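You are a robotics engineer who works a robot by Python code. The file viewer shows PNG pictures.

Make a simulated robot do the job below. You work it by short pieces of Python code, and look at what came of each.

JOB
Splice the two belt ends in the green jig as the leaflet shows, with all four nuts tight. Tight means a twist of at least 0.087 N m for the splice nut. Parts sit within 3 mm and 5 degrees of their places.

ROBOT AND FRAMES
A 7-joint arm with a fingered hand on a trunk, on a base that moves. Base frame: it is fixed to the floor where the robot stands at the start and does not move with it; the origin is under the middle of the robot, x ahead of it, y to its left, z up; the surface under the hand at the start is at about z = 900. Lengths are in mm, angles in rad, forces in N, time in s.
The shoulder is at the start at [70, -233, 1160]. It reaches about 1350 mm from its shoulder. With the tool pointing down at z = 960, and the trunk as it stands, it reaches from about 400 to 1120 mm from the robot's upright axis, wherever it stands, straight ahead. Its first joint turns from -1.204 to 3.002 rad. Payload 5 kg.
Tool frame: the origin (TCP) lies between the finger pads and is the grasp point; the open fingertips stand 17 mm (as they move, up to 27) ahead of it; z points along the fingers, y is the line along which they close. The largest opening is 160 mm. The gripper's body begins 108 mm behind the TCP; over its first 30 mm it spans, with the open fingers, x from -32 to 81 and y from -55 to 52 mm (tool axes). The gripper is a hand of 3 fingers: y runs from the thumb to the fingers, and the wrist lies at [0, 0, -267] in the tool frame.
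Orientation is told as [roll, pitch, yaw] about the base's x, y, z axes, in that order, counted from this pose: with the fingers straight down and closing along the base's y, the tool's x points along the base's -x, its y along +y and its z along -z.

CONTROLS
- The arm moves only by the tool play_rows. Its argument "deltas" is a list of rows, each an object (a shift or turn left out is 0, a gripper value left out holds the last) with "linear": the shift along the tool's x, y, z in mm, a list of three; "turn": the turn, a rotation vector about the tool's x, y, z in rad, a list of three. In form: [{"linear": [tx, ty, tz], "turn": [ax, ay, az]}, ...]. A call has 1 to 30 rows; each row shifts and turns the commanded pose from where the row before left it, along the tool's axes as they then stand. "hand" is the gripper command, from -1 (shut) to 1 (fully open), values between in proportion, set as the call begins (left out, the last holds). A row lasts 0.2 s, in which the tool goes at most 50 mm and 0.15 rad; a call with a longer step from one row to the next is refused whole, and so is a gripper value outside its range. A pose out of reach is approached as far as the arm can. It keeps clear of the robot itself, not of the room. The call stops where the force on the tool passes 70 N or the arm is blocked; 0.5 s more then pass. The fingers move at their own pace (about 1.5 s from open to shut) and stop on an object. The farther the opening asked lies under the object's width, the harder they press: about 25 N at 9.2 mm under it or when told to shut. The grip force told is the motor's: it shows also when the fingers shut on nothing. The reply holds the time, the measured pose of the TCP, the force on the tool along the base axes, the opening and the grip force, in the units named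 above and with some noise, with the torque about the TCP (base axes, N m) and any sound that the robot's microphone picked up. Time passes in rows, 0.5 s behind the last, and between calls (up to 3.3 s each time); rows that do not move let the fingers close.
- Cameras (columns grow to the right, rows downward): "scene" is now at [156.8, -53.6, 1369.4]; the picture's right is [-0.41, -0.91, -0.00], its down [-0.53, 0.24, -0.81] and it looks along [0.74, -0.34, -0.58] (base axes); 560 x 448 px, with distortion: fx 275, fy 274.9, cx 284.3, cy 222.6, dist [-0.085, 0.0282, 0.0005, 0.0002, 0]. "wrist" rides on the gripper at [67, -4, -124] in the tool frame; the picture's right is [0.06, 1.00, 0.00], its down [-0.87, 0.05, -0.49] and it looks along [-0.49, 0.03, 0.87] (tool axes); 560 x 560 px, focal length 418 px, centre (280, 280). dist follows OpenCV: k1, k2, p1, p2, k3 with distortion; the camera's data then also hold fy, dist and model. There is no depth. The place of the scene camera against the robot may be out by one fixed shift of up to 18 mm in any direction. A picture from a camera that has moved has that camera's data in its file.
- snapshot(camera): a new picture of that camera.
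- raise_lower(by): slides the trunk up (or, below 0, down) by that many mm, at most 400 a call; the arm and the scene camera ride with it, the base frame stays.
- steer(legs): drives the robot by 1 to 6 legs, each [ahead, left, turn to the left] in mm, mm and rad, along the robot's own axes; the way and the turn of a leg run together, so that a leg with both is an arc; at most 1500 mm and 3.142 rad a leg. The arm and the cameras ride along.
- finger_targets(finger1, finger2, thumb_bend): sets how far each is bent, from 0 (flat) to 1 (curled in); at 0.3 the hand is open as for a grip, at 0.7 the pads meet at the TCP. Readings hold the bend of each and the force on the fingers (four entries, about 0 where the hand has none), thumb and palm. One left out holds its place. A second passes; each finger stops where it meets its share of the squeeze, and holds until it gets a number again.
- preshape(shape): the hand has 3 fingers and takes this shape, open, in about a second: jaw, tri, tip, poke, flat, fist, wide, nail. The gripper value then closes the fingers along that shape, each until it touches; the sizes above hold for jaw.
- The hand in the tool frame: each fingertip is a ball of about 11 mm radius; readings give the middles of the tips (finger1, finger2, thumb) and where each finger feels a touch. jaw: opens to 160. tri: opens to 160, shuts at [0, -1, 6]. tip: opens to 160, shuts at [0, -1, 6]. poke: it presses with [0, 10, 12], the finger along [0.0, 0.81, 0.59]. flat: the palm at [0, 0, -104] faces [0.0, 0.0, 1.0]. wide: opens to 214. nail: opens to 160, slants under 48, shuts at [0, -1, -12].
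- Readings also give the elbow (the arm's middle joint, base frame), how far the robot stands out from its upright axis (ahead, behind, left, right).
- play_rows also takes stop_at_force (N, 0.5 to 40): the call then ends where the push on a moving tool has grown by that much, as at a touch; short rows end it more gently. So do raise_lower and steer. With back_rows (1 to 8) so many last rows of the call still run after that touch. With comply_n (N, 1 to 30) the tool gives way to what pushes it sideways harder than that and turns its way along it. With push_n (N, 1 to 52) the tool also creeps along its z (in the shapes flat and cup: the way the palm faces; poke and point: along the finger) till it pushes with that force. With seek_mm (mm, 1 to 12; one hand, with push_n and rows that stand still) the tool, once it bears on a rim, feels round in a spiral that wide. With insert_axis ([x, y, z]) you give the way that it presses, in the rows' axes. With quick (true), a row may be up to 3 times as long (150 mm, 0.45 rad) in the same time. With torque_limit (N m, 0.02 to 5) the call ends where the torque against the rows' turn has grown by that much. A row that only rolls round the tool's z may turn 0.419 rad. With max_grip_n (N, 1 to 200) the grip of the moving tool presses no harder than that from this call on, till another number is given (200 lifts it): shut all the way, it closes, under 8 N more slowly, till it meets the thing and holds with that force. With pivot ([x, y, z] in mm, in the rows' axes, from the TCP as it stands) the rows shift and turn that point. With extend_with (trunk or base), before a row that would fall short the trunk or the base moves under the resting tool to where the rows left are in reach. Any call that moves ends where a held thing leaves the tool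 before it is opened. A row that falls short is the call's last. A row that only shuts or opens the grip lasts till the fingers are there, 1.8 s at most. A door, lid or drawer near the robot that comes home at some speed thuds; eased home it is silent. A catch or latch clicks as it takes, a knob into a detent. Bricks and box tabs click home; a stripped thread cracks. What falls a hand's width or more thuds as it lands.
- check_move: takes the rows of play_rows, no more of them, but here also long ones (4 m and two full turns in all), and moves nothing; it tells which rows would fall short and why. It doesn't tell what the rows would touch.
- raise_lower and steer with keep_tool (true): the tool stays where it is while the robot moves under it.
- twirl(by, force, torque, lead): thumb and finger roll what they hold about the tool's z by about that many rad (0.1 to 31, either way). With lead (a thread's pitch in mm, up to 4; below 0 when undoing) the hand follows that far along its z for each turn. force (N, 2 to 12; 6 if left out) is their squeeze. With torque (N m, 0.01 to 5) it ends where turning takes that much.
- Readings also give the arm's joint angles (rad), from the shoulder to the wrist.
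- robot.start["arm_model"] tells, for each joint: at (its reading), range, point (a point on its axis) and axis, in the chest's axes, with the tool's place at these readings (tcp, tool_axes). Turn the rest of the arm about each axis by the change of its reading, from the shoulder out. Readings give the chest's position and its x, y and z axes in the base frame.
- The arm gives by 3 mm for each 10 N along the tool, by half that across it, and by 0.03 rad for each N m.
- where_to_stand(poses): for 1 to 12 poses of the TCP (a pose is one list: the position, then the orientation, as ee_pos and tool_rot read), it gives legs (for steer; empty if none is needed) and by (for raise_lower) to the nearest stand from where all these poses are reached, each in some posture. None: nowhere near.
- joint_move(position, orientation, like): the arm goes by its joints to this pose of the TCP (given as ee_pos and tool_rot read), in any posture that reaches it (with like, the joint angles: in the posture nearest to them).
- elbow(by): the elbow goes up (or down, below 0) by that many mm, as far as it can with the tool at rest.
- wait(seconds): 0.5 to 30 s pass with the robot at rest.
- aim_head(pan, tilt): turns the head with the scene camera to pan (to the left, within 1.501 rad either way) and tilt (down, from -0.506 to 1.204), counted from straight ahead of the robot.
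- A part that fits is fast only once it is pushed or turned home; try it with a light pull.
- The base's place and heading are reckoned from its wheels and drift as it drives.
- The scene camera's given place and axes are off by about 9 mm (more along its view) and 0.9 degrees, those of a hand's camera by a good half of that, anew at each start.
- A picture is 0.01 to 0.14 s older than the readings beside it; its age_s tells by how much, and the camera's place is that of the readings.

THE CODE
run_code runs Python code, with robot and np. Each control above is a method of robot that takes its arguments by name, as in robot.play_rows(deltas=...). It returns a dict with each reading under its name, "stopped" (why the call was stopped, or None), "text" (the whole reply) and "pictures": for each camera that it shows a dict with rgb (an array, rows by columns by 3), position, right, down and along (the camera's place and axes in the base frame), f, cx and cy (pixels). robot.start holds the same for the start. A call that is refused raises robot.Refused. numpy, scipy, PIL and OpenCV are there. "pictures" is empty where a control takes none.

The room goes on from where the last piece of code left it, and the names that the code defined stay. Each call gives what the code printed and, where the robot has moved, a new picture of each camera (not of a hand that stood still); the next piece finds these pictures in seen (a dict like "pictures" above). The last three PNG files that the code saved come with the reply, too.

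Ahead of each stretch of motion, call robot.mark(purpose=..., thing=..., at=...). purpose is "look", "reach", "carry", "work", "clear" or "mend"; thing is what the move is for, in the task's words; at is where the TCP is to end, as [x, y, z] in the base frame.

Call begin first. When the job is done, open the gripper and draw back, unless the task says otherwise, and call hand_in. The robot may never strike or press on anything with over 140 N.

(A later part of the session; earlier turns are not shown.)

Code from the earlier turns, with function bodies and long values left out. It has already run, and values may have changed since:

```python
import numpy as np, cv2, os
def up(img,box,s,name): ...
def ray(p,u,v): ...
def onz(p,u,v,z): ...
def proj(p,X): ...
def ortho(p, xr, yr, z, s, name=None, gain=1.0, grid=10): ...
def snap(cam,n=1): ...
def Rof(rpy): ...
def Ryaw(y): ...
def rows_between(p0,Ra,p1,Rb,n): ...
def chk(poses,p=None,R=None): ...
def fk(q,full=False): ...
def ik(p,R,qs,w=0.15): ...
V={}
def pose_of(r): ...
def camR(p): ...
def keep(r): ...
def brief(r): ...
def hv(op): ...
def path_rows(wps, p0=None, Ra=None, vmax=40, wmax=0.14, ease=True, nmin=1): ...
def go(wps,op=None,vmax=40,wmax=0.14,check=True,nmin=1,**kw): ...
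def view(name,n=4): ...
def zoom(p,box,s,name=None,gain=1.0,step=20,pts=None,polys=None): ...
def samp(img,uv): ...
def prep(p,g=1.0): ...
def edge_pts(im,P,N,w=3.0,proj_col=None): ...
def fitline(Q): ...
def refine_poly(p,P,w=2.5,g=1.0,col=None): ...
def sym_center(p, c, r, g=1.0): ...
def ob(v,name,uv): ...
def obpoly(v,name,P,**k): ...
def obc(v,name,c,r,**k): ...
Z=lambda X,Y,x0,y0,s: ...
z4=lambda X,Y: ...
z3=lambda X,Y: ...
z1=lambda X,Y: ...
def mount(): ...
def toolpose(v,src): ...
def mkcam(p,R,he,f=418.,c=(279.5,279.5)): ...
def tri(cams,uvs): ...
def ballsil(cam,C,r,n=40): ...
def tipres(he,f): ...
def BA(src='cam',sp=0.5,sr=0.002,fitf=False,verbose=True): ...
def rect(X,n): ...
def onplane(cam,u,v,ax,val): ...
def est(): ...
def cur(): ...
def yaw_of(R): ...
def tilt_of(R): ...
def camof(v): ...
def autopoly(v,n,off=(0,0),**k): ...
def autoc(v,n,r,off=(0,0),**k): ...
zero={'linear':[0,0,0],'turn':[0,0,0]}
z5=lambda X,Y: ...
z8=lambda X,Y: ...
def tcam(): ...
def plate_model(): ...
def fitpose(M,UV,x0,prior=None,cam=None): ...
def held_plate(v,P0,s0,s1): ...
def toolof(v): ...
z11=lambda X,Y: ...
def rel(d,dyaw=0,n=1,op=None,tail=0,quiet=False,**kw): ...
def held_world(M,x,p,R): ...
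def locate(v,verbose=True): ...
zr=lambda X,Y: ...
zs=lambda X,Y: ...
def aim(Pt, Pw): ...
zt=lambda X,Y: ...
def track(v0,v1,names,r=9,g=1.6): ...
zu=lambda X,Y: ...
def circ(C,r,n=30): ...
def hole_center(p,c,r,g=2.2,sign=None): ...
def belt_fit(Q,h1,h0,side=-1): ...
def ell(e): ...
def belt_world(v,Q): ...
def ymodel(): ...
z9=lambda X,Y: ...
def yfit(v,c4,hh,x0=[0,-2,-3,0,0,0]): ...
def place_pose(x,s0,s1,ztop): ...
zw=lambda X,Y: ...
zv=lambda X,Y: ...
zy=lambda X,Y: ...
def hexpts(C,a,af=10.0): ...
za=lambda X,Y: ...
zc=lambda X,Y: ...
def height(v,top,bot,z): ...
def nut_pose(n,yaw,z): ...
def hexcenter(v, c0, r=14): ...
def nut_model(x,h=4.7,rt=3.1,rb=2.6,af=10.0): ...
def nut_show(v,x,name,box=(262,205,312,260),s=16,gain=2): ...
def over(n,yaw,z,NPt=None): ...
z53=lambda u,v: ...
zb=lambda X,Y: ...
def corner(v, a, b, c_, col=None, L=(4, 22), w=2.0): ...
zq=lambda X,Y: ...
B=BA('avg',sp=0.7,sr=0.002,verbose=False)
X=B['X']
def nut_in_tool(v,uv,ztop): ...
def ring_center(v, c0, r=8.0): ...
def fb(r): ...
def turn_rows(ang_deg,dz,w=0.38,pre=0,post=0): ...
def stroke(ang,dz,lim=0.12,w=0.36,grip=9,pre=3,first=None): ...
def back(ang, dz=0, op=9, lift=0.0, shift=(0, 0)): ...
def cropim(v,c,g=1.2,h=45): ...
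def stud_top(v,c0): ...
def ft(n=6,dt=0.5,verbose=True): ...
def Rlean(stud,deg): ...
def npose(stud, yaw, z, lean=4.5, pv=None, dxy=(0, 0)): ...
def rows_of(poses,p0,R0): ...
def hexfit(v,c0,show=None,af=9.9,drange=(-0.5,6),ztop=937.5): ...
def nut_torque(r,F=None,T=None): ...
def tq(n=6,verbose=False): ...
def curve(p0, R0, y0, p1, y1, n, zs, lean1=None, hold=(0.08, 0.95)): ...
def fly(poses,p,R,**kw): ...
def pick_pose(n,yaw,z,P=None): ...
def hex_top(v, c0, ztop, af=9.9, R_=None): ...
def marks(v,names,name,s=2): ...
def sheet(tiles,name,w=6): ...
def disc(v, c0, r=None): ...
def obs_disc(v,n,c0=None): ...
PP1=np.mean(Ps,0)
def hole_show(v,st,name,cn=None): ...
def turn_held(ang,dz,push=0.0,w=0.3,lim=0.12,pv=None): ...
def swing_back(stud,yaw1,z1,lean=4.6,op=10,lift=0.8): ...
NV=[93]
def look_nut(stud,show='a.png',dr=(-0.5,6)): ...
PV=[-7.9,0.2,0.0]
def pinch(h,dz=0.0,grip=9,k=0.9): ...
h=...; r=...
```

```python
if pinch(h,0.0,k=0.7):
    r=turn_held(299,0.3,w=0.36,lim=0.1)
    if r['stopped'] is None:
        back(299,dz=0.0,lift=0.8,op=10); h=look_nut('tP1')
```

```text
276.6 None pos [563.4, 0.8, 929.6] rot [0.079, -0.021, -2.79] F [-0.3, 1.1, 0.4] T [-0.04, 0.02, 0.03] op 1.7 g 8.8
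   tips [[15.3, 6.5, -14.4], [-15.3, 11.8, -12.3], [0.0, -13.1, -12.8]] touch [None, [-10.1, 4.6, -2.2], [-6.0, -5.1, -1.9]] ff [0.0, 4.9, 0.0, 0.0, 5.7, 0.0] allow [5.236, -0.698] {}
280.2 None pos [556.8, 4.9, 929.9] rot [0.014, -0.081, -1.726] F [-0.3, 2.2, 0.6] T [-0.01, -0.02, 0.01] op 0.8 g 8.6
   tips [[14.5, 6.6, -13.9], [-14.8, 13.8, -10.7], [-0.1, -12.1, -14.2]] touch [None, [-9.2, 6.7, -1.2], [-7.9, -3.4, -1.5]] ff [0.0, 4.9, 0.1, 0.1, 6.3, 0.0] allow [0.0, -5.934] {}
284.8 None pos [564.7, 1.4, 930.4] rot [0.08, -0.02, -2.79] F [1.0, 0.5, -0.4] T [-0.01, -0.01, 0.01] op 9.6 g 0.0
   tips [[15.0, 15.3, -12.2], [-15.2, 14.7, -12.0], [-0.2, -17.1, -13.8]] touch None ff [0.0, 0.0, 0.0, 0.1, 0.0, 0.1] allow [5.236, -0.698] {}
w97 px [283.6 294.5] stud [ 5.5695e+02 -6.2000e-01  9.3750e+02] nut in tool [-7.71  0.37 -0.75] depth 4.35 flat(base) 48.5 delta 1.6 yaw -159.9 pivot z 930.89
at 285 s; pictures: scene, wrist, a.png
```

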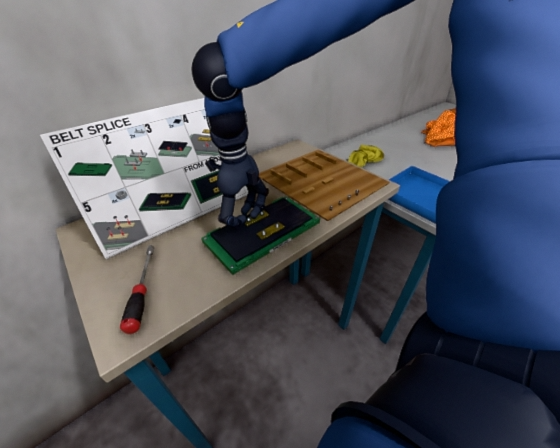

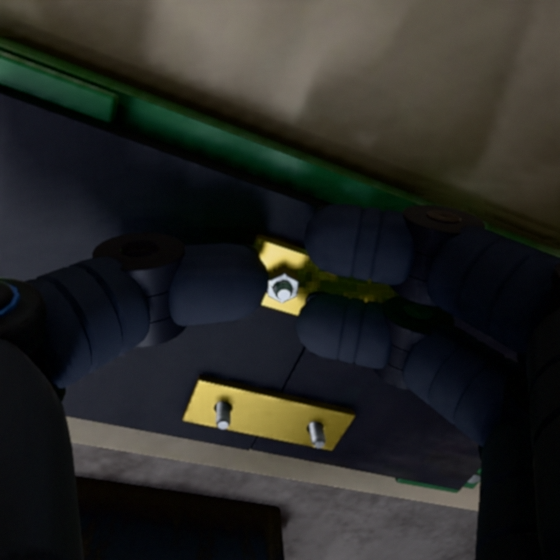

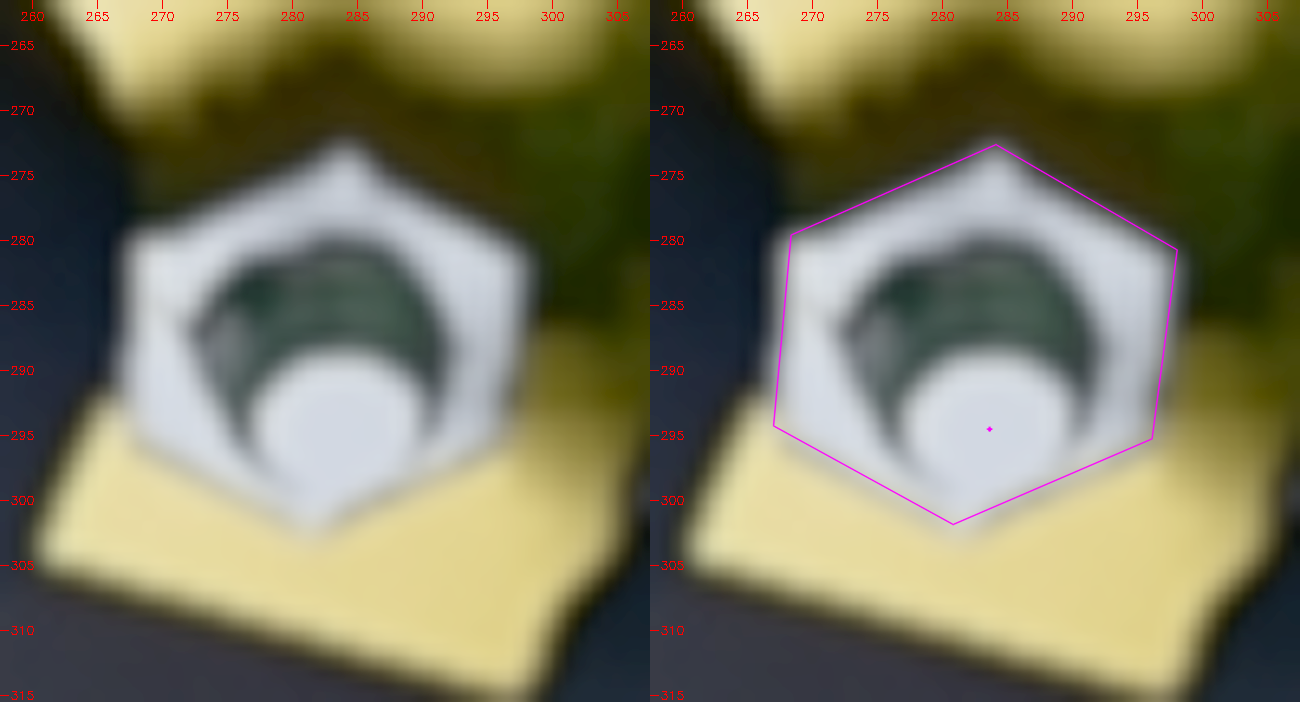

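```python
def slow_turn(n,step,lim,dz=0.0):
    r=keep(robot.play_rows(deltas=[{'linear':[0,0,dz/n],'turn':[0,0,step]} for _ in range(n)],pivot=PV,torque_limit=lim)); fb(r); print('nut torque',round(nut_torque(r),3)); return r
if pinch(h,0.6,grip=24,k=0.7):
    r=slow_turn(29,0.149,0.09,0.1)
    tq(3)
NV[0]+=1; w='w%d'%NV[0]; view(w,5); zoom(V[w],(250,255,330,330),12,'a.png',gain=2.4,step=10)
```

```text
286.1 None pos [565.2, 1.1, 929.4] rot [0.078, -0.02, -2.788] F [-0.5, 2.5, 0.8] T [-0.03, -0.06, -0.02] op 0.0 g 24.1
   tips [[15.0, 0.9, -16.5], [-15.0, 13.0, -11.6], [0.1, -11.9, -12.8]] touch [None, [-8.7, 5.9, -1.7], [-5.5, -4.4, -2.4]] ff [0.1, 13.1, 0.0, 0.1, 18.4, 0.1] allow [5.236, -0.698] {}
292.4 None pos [550.7, 2.8, 929.4] rot [-0.046, -0.067, -0.83] F [-2.7, -0.4, 2.1] T [0.03, -0.07, 0.01] op 0.0 g 23.7
   tips [[15.5, 1.5, -14.8], [-14.9, 12.9, -10.1], [-0.6, -10.9, -12.8]] touch [None, [-8.7, 5.9, 0.3], [-4.0, -3.9, -2.9]] ff [0.0, 16.0, 0.2, 0.0, 22.7, 0.0] allow [0.873, -5.061] {}
nut torque 0.028
F [-2.2  0.2  1.4] T [ 0.017 -0.04   0.01 ] nut torque [0.021 0.04  0.002] mean 0.021 touch [[-8.9, 6.5, 0.1], [-4.0, -4.0, -3.3]] ff [0.1, 16.0, 0.0, 0.0, 22.6, 0.0]
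at 294 s; pictures: scene, wrist, a.png
```

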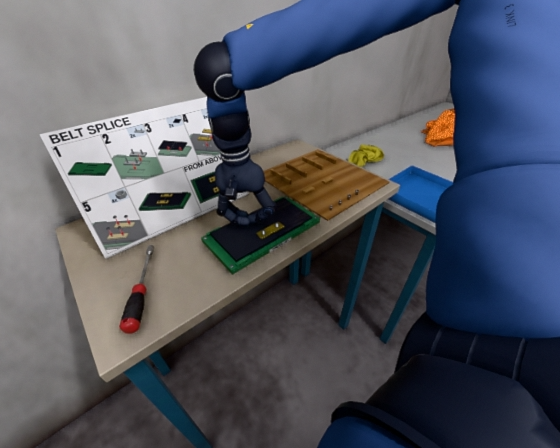

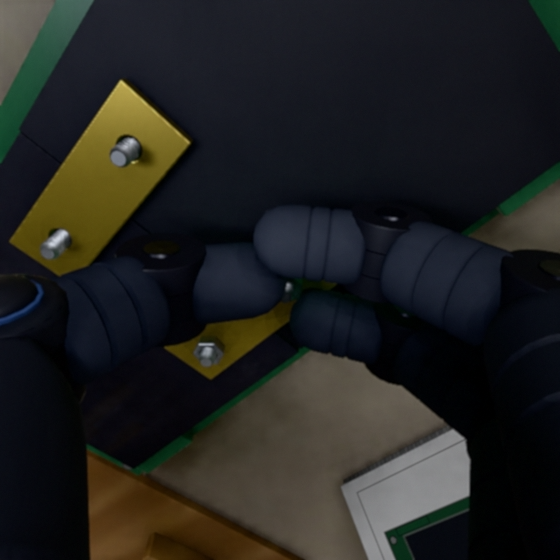

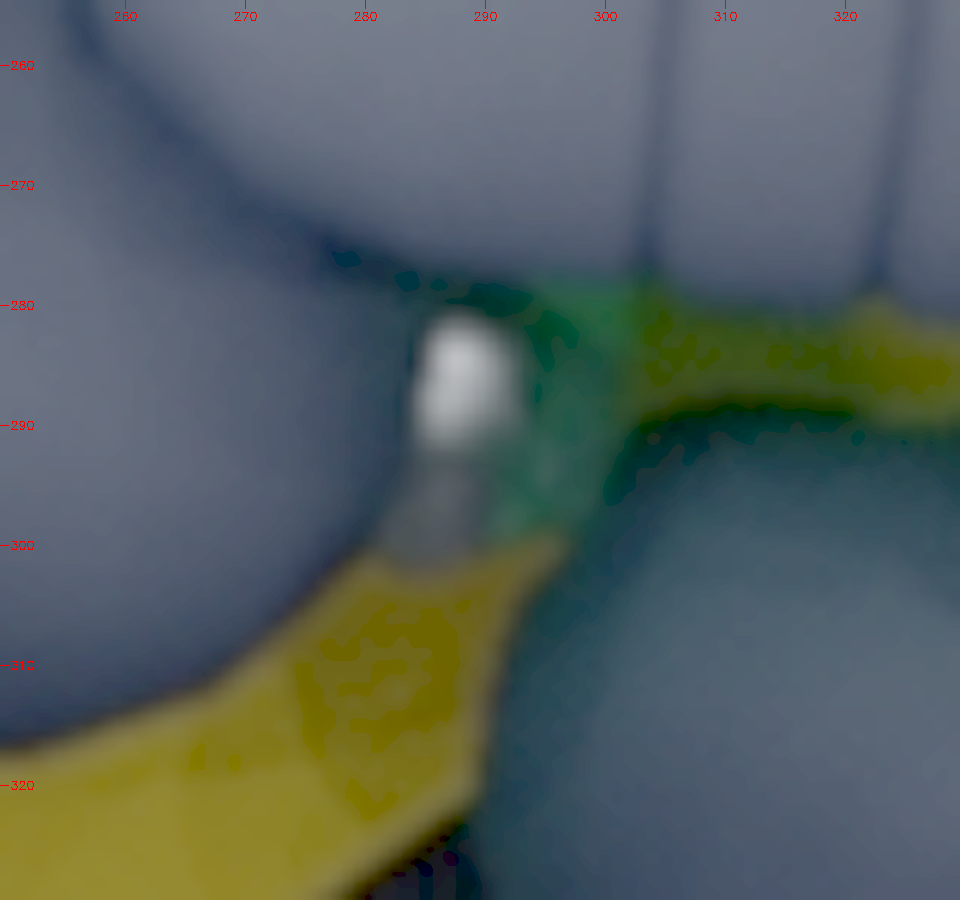

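```python
r=slow_turn(7,0.124,0.14)
tq(4)
NV[0]+=1; w='w%d'%NV[0]; view(w,5); zoom(V[w],(250,255,330,330),12,'a.png',gain=2.4,step=10)
```

```text
295.7 None pos [556.6, 6.5, 930.7] rot [0.017, -0.081, -1.692] F [-3.8, 3.7, 2.2] T [-0.02, -0.03, 0.07] op 0.0 g 23.7
   tips [[15.5, 1.5, -14.8], [-15.1, 13.4, -8.5], [-0.6, -10.9, -12.8]] touch [None, [-8.9, 7.0, 0.8], [-3.2, -3.5, -2.9]] ff [0.0, 14.8, 0.0, 0.0, 23.8, 0.1] allow [0.0, -5.934] {}
nut torque 0.103
F [-4.4  3.   2.4] T [-0.03  -0.048  0.05 ] nut torque [0.073 0.081 0.074 0.118] mean 0.087 touch [[-9.5, 7.2, 1.2], [-2.9, -4.1, -2.9]] ff [0.0, 14.9, 0.1, 0.1, 24.1, 0.0]
at 298 s; pictures: scene, wrist, a.png
```

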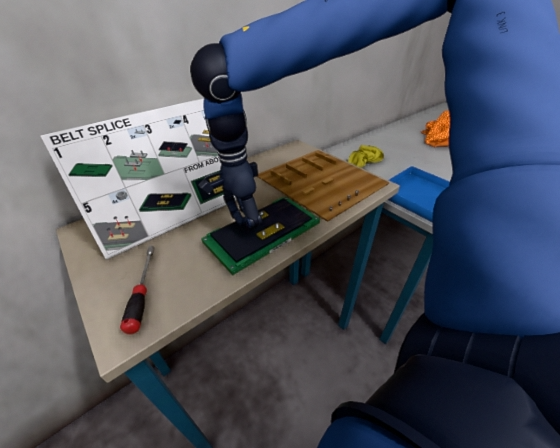

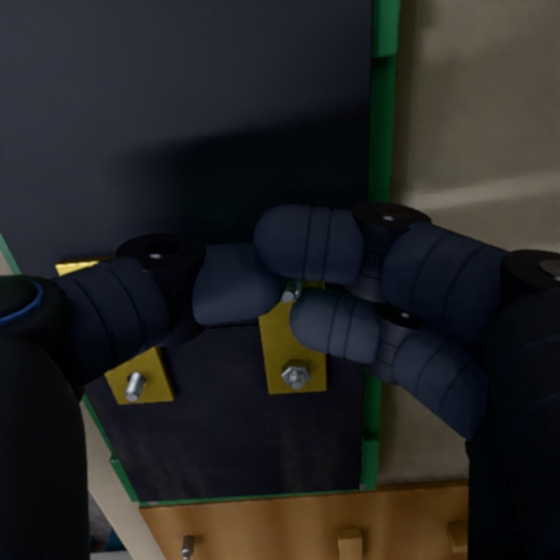

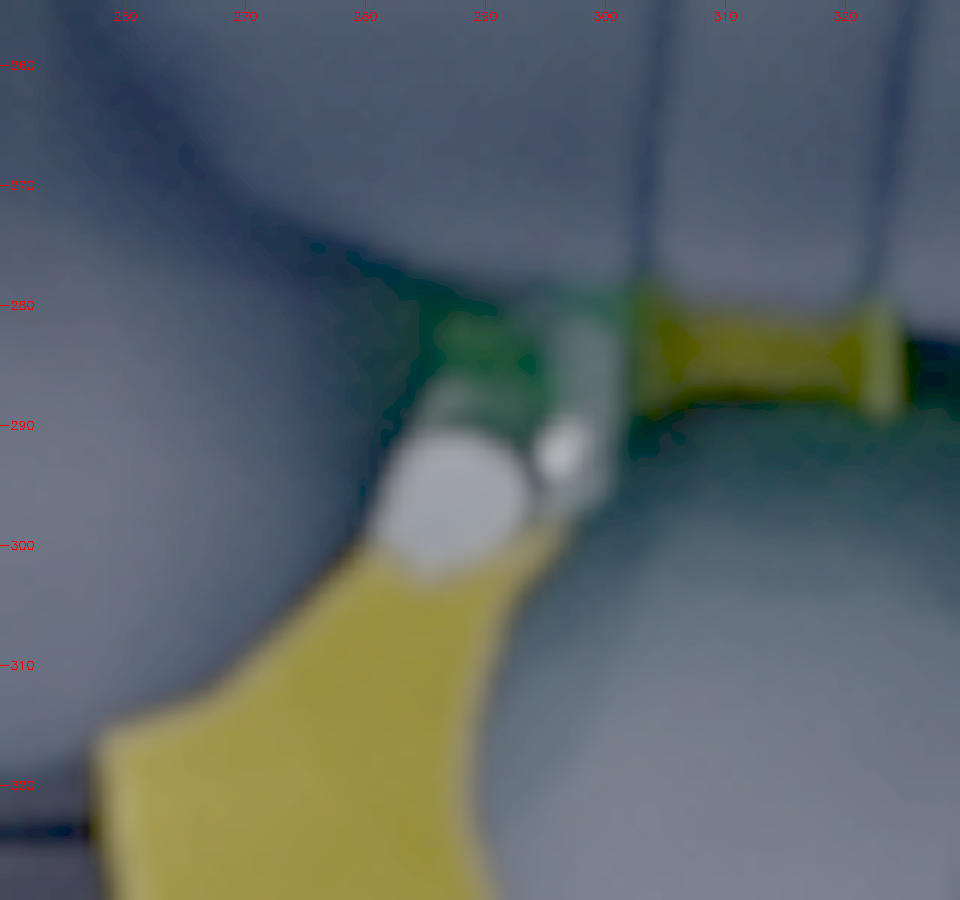

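```python
rows=[zero,zero,zero]+turn_rows(-67,0,w=0.36)
r=keep(robot.play_rows(deltas=rows,pivot=PV,hand=hv(9),quick=True)); fb(r)
h=look_nut('tP1',dr=(3.5,6))
```

```text
301.6 None pos [550.1, 2.3, 928.7] rot [-0.067, -0.046, -0.525] F [0.5, -0.2, 0.1] T [0.01, -0.01, -0.04] op 8.5 g 0.0
   tips [[14.7, 14.9, -12.2], [-15.4, 15.1, -11.0], [0.3, -15.2, -13.0]] touch None ff [0.1, 0.0, 0.0, 0.0, 0.0, 0.0] allow [1.222, -4.712] {}
w100 px [282.  299.1] stud [558.06  -1.13 937.5 ] nut in tool [-8.89  0.8  -1.44] depth 4.35 flat(base) 52.0 delta 8.0 yaw -30.0 pivot z 930.21
at 302 s; pictures: scene, wrist, a.png
```

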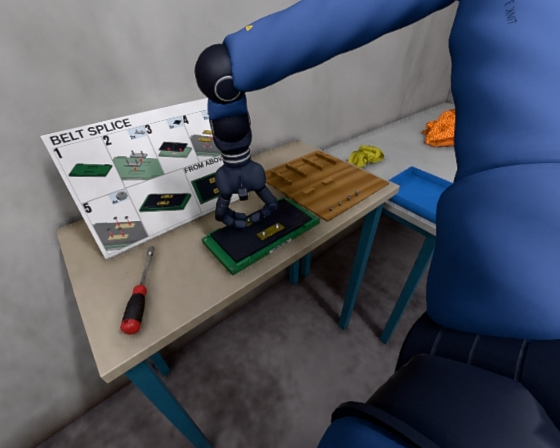

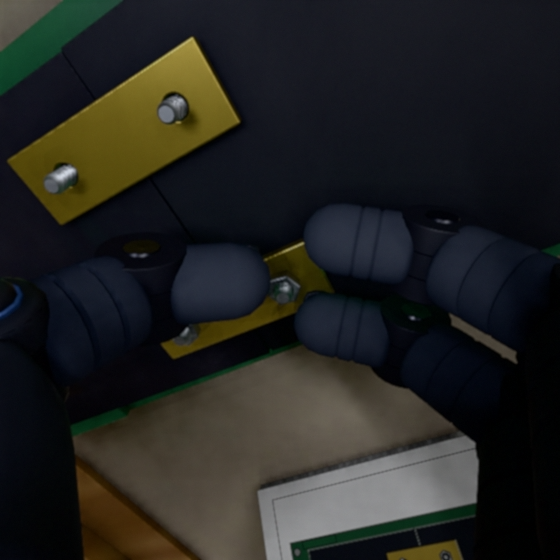

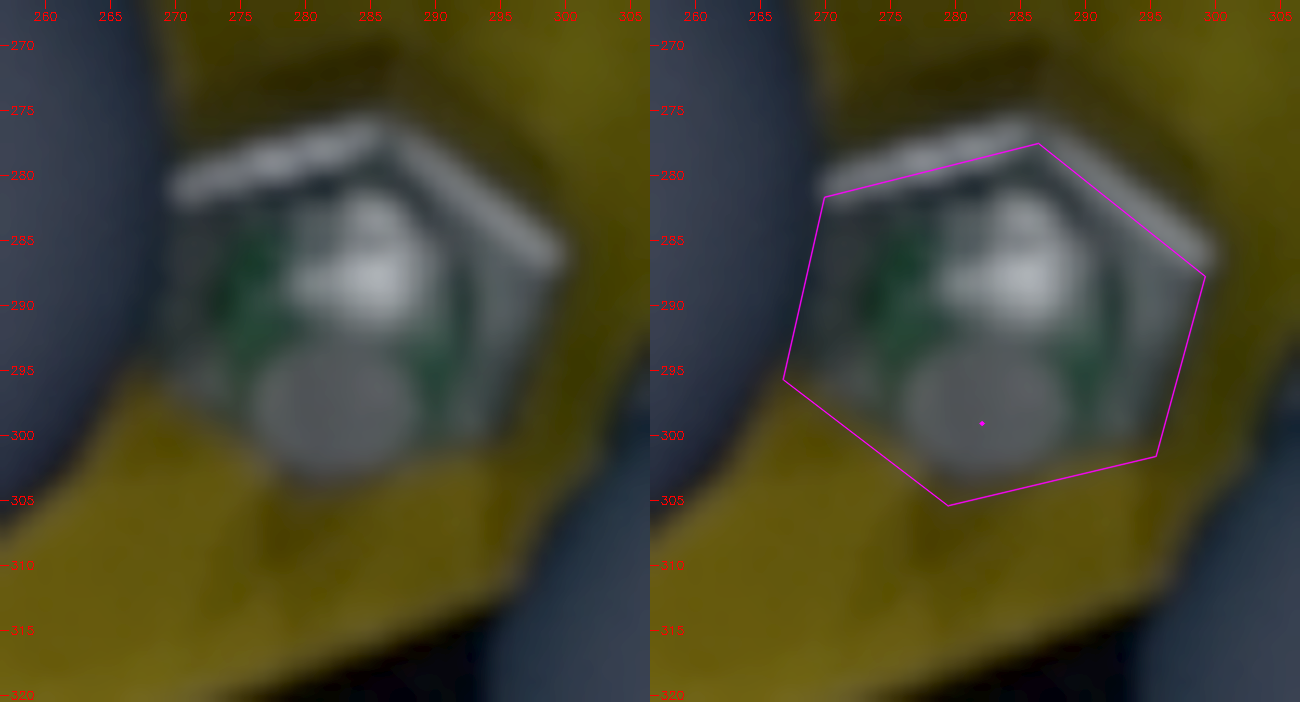

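```python
h['nt'][0]+=0.4
if pinch(h,0.2,grip=24,k=0.8):
    r=slow_turn(6,0.1,0.17)
    tq(4)
NV[0]+=1; w='w%d'%NV[0]; view(w,5); zoom(V[w],(250,255,330,330),12,'a.png',gain=2.4,step=10)
```

```text
302.9 None pos [549.6, 0.6, 929.9] rot [-0.065, -0.047, -0.523] F [-0.4, -1.1, 2.2] T [0.02, -0.02, 0.01] op 0.0 g 24.0
   tips [[14.7, 1.4, -15.8], [-15.0, 12.9, -10.1], [-0.3, -10.9, -12.7]] touch [None, [-9.5, 5.9, 0.8], [-5.7, -4.0, -3.1]] ff [0.0, 14.9, 0.1, 0.0, 18.1, 0.0] allow [1.222, -4.712] {}
304.6 None pos [554.2, 2.2, 928.8] rot [-0.029, -0.071, -1.124] F [-1.8, -4.5, 4.3] T [0.0, -0.05, 0.03] op 0.0 g 23.6
   tips [[14.7, 1.4, -15.8], [-15.7, 12.0, -10.2], [-0.3, -10.9, -12.7]] touch [None, [-8.7, 4.9, 0.4], [-1.6, -3.9, -3.2]] ff [0.0, 13.9, 0.0, 0.0, 19.5, 0.0] allow [0.698, -5.236] {}
nut torque 0.059
F [-2.6 -5.4  1.3] T [-0.012 -0.02   0.02 ] nut torque [0.053 0.07  0.063 0.044] mean 0.058 touch [[-9.0, 5.0, -0.1], [-1.1, -4.1, -2.8]] ff [0.0, 15.5, 0.0, 0.0, 21.4, 0.0]
at 307 s; pictures: scene, wrist, a.png
```

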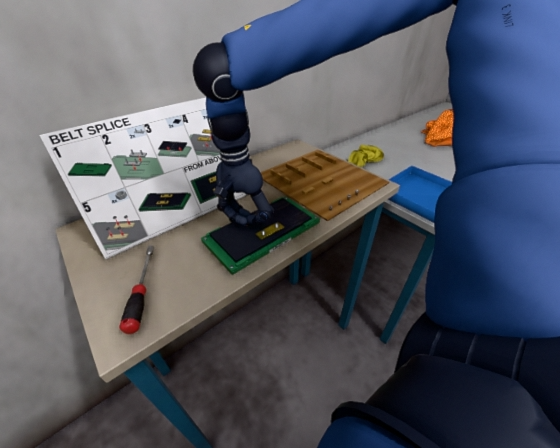

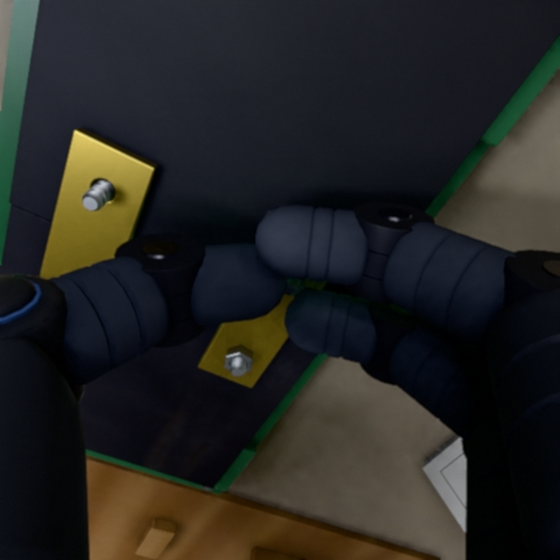

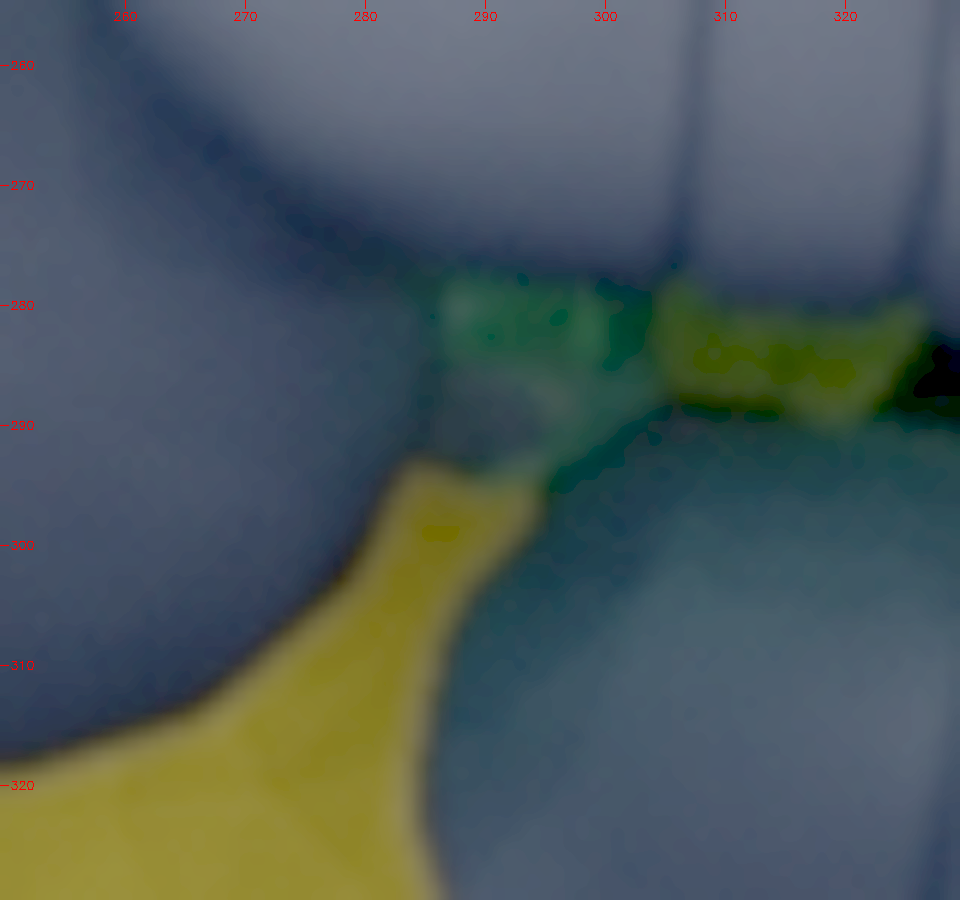

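```python
robot.mark(purpose='mend',thing='second nut',at=[551,1,929.3])
rows=[zero,zero,zero]+turn_rows(-20,0,w=0.149)
r=keep(robot.play_rows(deltas=rows,pivot=PV,hand=hv(9))); fb(r)
h=look_nut('tP1',dr=(4,6))
```

```text
309.6 None pos [549.7, 1.8, 929.4] rot [-0.052, -0.063, -0.776] F [-1.2, -0.6, 0.3] T [-0.01, -0.04, 0.02] op 9.2 g 0.0
   tips [[15.7, 15.2, -12.0], [-14.8, 15.1, -12.2], [-0.3, -17.0, -12.8]] touch None ff [0.0, 0.0, 0.0, 0.2, 0.1, 0.0] allow [1.047, -4.887] {}
w102 px [290.5 300.9] stud [558.74  -1.72 937.5 ] nut in tool [-8.96  3.55 -0.29] depth 5.9 flat(base) 28.0 delta 17.5 yaw -44.5 pivot z 929.91
at 310 s; pictures: scene, wrist, a.png
```

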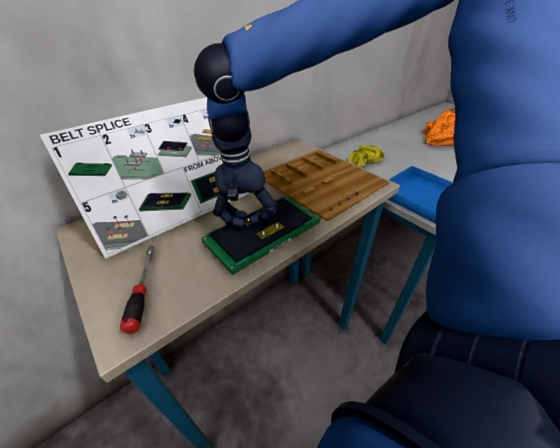

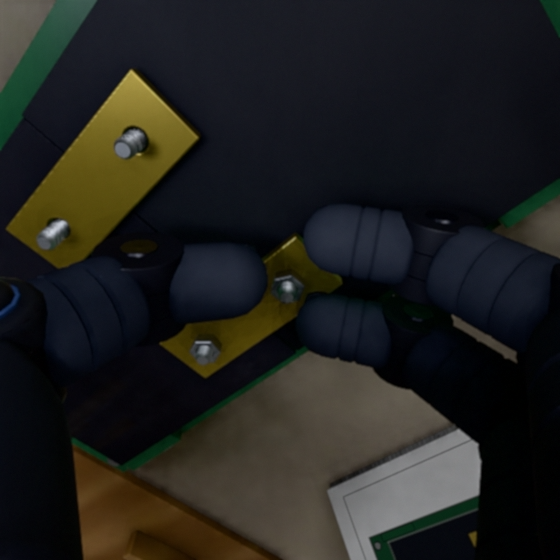

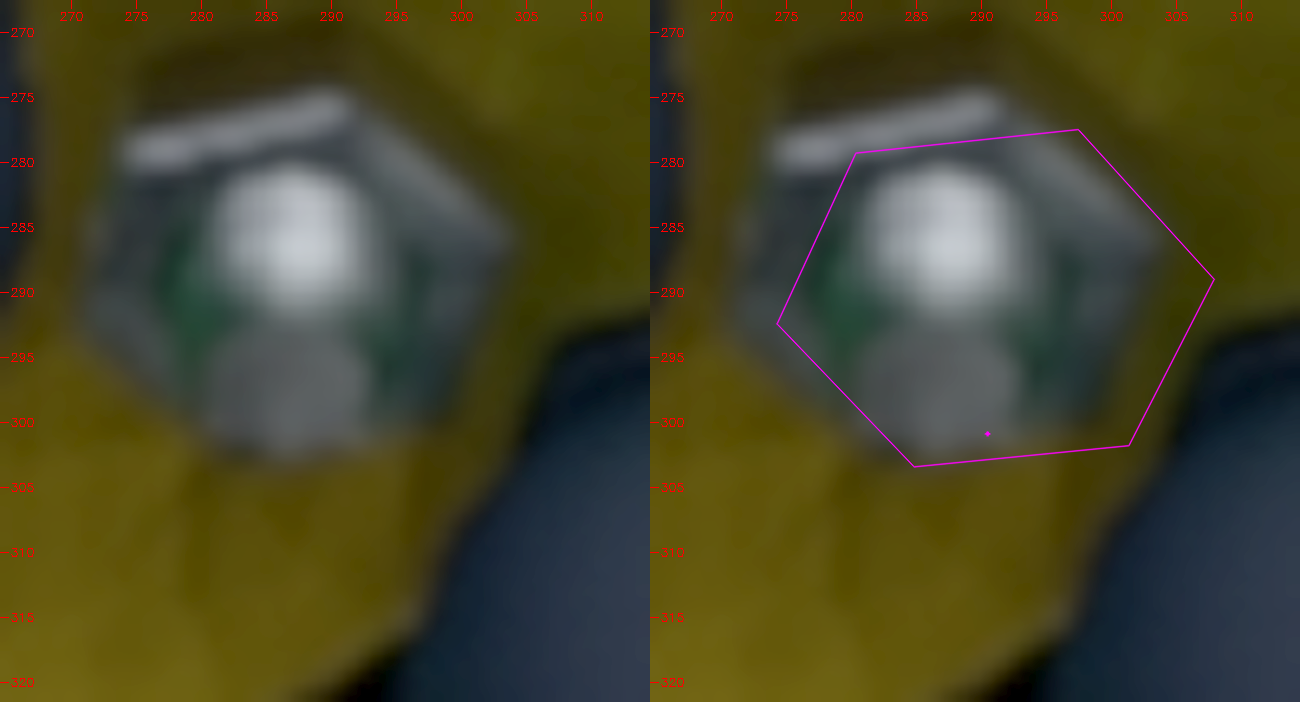

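```python
def manual(w,uv,d=4.9):
    p,R=toolpose(V[w],'avg'); cam=mkcam(p,R,B['he'],B['f']); P=onz(cam,uv[0],uv[1],937.5); nt=R.T@(P-[0,0,d+1.5]-p); print('nut in tool',nt.round(2),P.round(2)); return dict(nt=nt,P=P,w=w)
h=manual(h['w'],(286.7,297.3)); h['nt'][0]-=0.4
robot.mark(purpose='work',thing='second nut',at=[553,2.5,929.4])
if pinch(h,0.0,grip=25,k=0.8):
    r=slow_turn(4,0.075,0.17)
    tq(4)
NV[0]+=1; w='w%d'%NV[0]; view(w,5); zoom(V[w],(250,255,330,330),12,'a.png',gain=2.4,step=10)
```

```text
nut in tool [-7.73  2.18 -1.3 ] [556.89  -1.75 937.5 ]
310.7 None pos [552.9, 3.0, 930.5] rot [-0.052, -0.062, -0.779] F [-2.2, -2.0, 0.0] T [0.03, -0.01, 0.0] op 0.2 g 24.8
   tips [[15.2, 1.8, -18.2], [-15.4, 12.9, -11.6], [-0.6, -11.6, -12.8]] touch [None, [-9.1, 4.8, -1.5], [-6.1, -4.0, -2.5]] ff [0.1, 12.2, 0.1, 0.1, 15.6, 0.1] allow [1.047, -4.887] {}
311.9 None pos [553.6, 3.1, 931.1] rot [-0.034, -0.073, -1.073] F [-4.9, -5.6, 2.1] T [0.0, 0.0, -0.02] op 0.2 g 24.8
   tips [[14.2, 1.0, -15.8], [-14.6, 12.3, -9.4], [-0.6, -11.6, -12.8]] touch [None, [-8.9, 4.7, -1.6], [-1.9, -4.6, -2.5]] ff [0.1, 14.9, 0.0, 0.1, 22.5, 0.0] allow [0.698, -5.236] {}
nut torque 0.036
F [-4.5 -7.4  3.8] T [-0.015 -0.018 -0.02 ] nut torque [0.037 0.033 0.071 0.017] mean 0.04 touch [[-8.8, 3.5, -0.8], [-2.0, -5.4, -2.2]] ff [0.0, 17.2, 0.0, 0.0, 24.1, 0.0]
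at 314 s; pictures: scene, wrist, a.png
```

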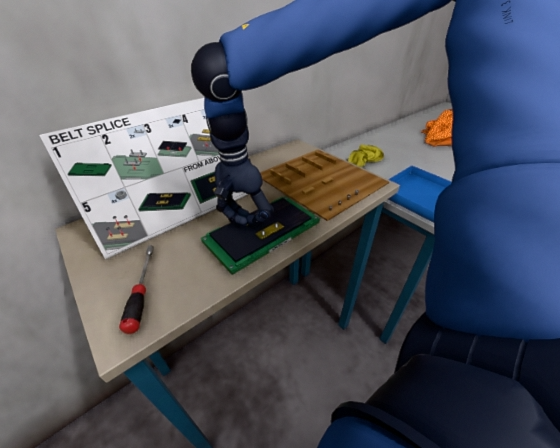

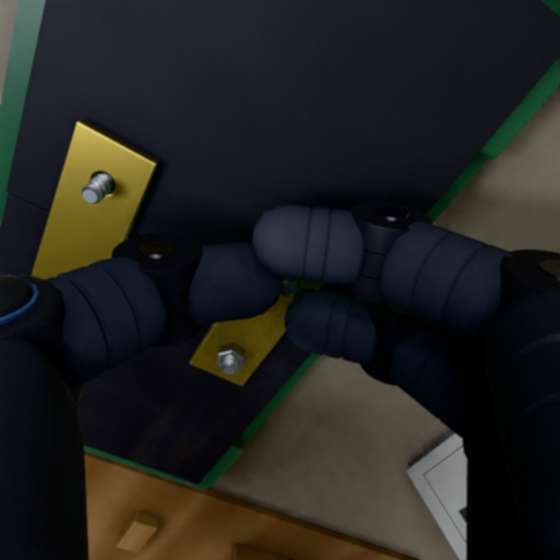

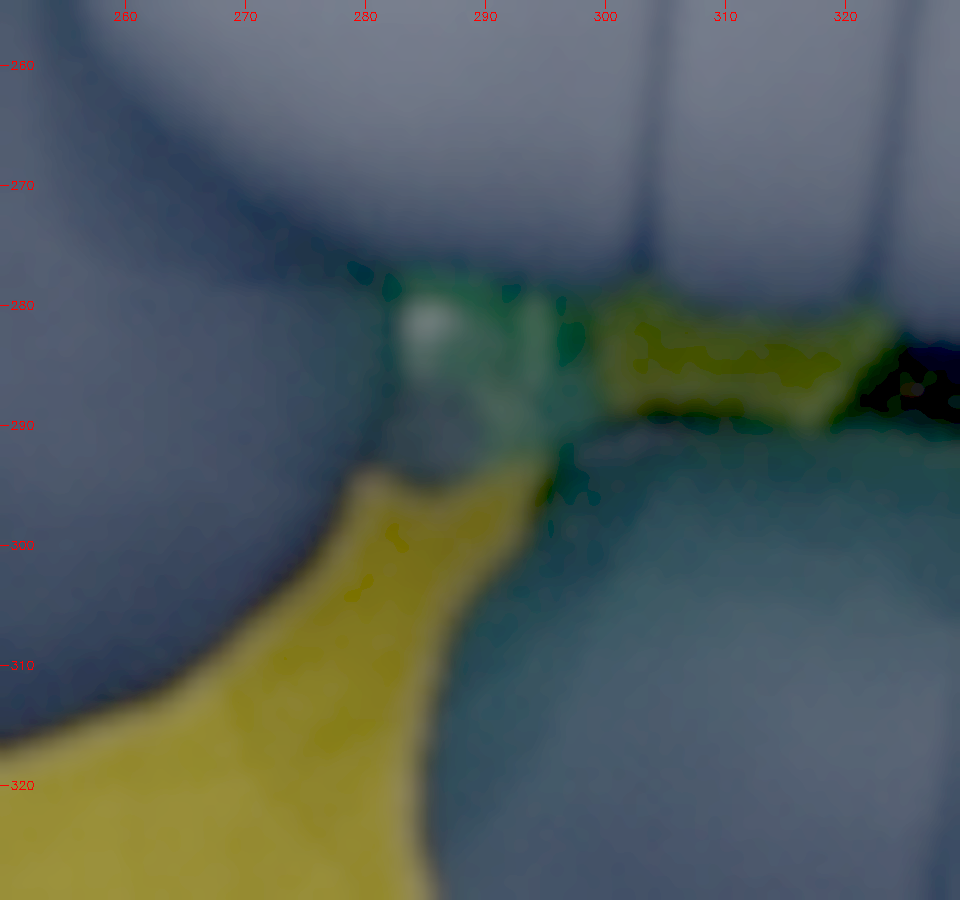

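```python
robot.mark(purpose='mend',thing='second nut',at=[552,4.5,929.5])
rows=[zero,zero,{'linear':[0.8,0,0.3],'turn':[0,0,-0.05]},{'linear':[0.7,0,0.2],'turn':[0,0,-0.05]}]
r=keep(robot.play_rows(deltas=rows,pivot=PV,hand=hv(8))); fb(r)
NV[0]+=1; w='w%d'%NV[0]; view(w,8); zoom(V[w],(255,262,315,316),16,'a.png',gain=1.8,step=5); print(w,est()[0],yaw_of(est()[1]))
sheet(marks(w,['tQ0','tQ1','W0','W1','W2','W3'],0),'b.png')
```

```text
317.4 None pos [554.4, 7.1, 928.1] rot [-0.038, -0.073, -0.976] F [-0.6, 0.0, 0.2] T [0.0, 0.0, 0.0] op 8.0 g 0.0
   tips [[15.5, 13.4, -12.4], [-15.2, 13.9, -10.9], [0.2, -15.7, -12.5]] touch None ff [0.0, 0.0, 0.1, 0.1, 0.0, 0.0] allow [0.698, -5.236] {}
w104 [553.35374742   7.17985224 927.77710528] -56.03813228511747
at 317 s; pictures: scene, wrist, a.png, b.png
```

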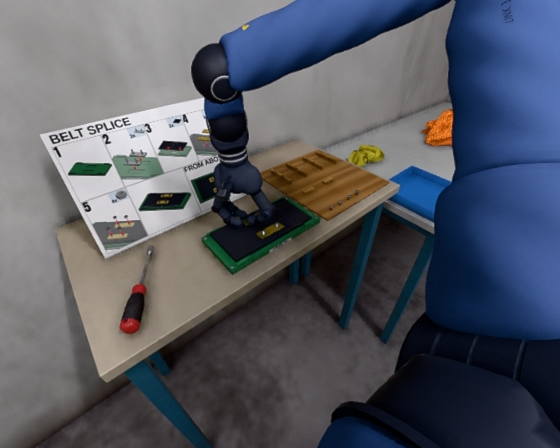

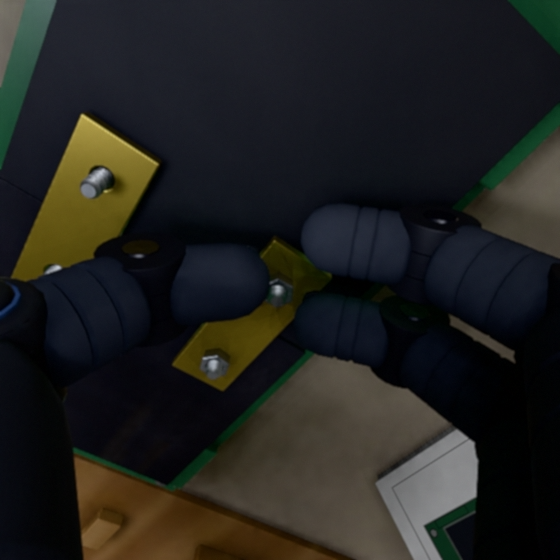

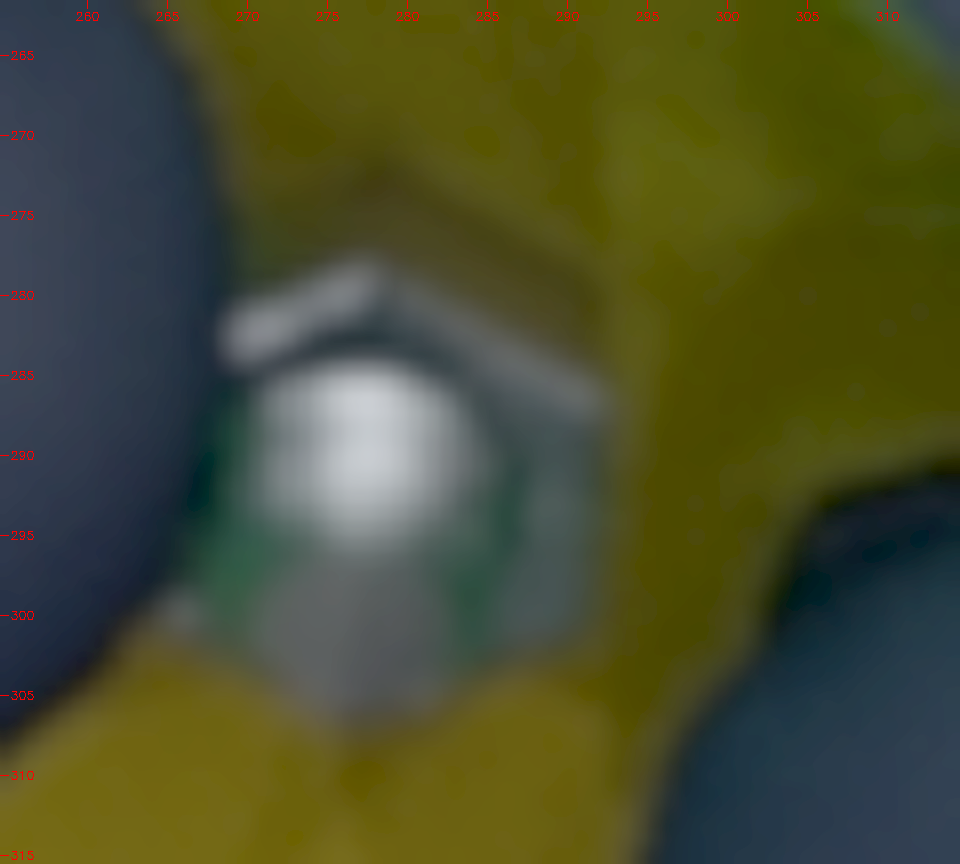

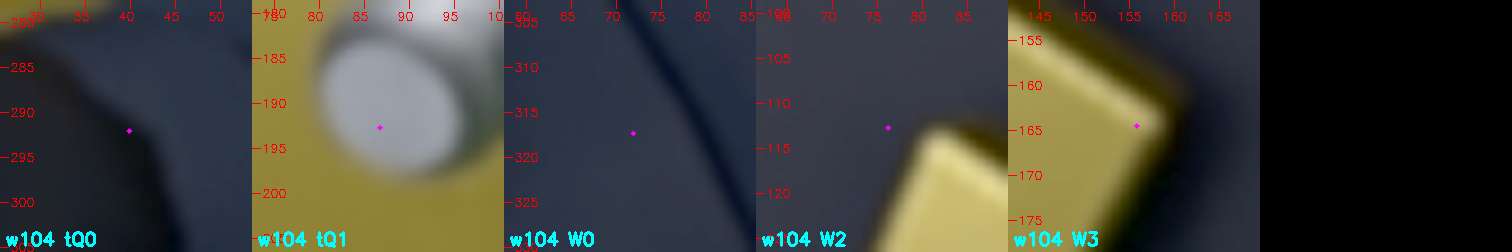

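```python
B['X']['tP1']=PP1.copy()
zoom(V['w104'],(195,345,235,385),12,'a.png',gain=1.5,step=5,pts=proj(camof('w104'),np.array([X['tP0']])))
ob('w104','tQ1',(88,190.4)); ob('w104','W2',(81.2,112)); ob('w104','W3',(159.2,163.8)); ob('w104','tP1',(276.5,301.2))
p,R=locate('w104'); print('nut in tool',(R.T@(PP1-[0,0,6.4]-p)).round(2),'plate z in tool',(R.T@(PP1-[0,0,9.4]-p)).round(2))
for w_,uv in(('w100',(282.3,298.0)),('w102',(286.7,297.3))):
    sheet(marks(w_,['tQ0','tQ1','W1','W2','W3'],0),w_+'.png',5)
```

```text
locate w104 [-0.3   0.23  1.5 ] [0.0001 0.0024 0.0042] res {'tQ1': [2.0, 0.6], 'W2': [-1.1, -0.0], 'W3': [-0.9, -0.3], 'tP1': [0.6, -0.2]} 
 tool [553.05   7.41 929.28] -55.79 [-0.0388 -0.0716]
nut in tool [-9.4  -0.92 -1.11] plate z in tool [-9.19 -0.8   1.88]
at 317 s; pictures: a.png, w100.png, w102.png
```

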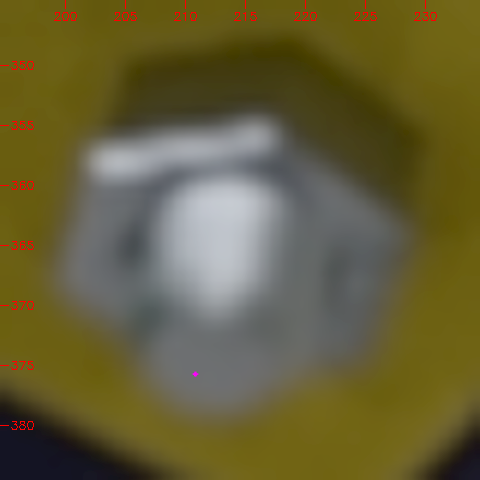

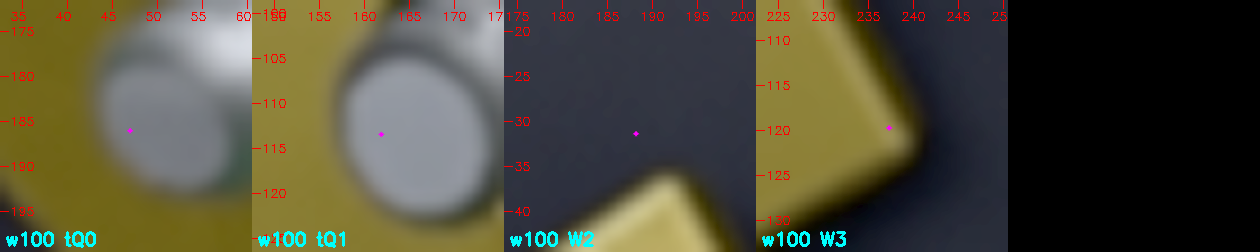

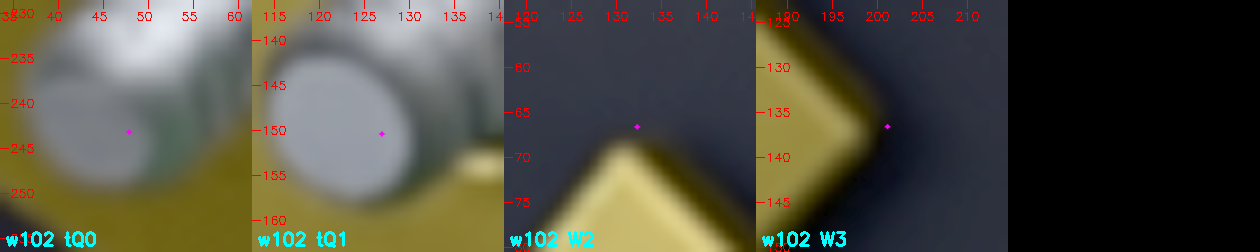

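```python
robot.mark(purpose='work',thing='second nut',at=[553.5,6.5,929.5])
r=keep(robot.play_rows(deltas=[{'linear':[-0.2,-0.6,-0.3]},zero,zero,zero,zero],hand=-1,max_grip_n=25)); fb(r)
tq(3)
NV[0]+=1; w='w%d'%NV[0]; view(w,5); zoom(V[w],(250,255,330,330),12,'a.png',gain=2.4,step=10)
```

```text
318.9 None pos [553.5, 6.1, 929.3] rot [-0.034, -0.073, -0.978] F [-4.0, -1.5, 1.4] T [0.01, -0.04, 0.04] op 0.3 g 25.1
   tips [[15.2, 0.7, -16.5], [-15.0, 13.0, -10.0], [-0.5, -11.8, -12.3]] touch [None, [-11.4, 5.8, -0.8], [-4.5, -5.3, -2.1]] ff [0.1, 14.5, 0.0, 0.1, 20.6, 0.0] allow [0.698, -5.236] {}
F [-3.6 -1.2  0.6] T [-0.003 -0.027  0.033] nut torque [0.026 0.083 0.077] mean 0.062 touch [[-11.3, 4.9, -0.4], [-5.0, -4.8, -1.7]] ff [0.1, 14.3, 0.0, 0.0, 20.5, 0.0]
at 320 s; pictures: scene, wrist, a.png
```

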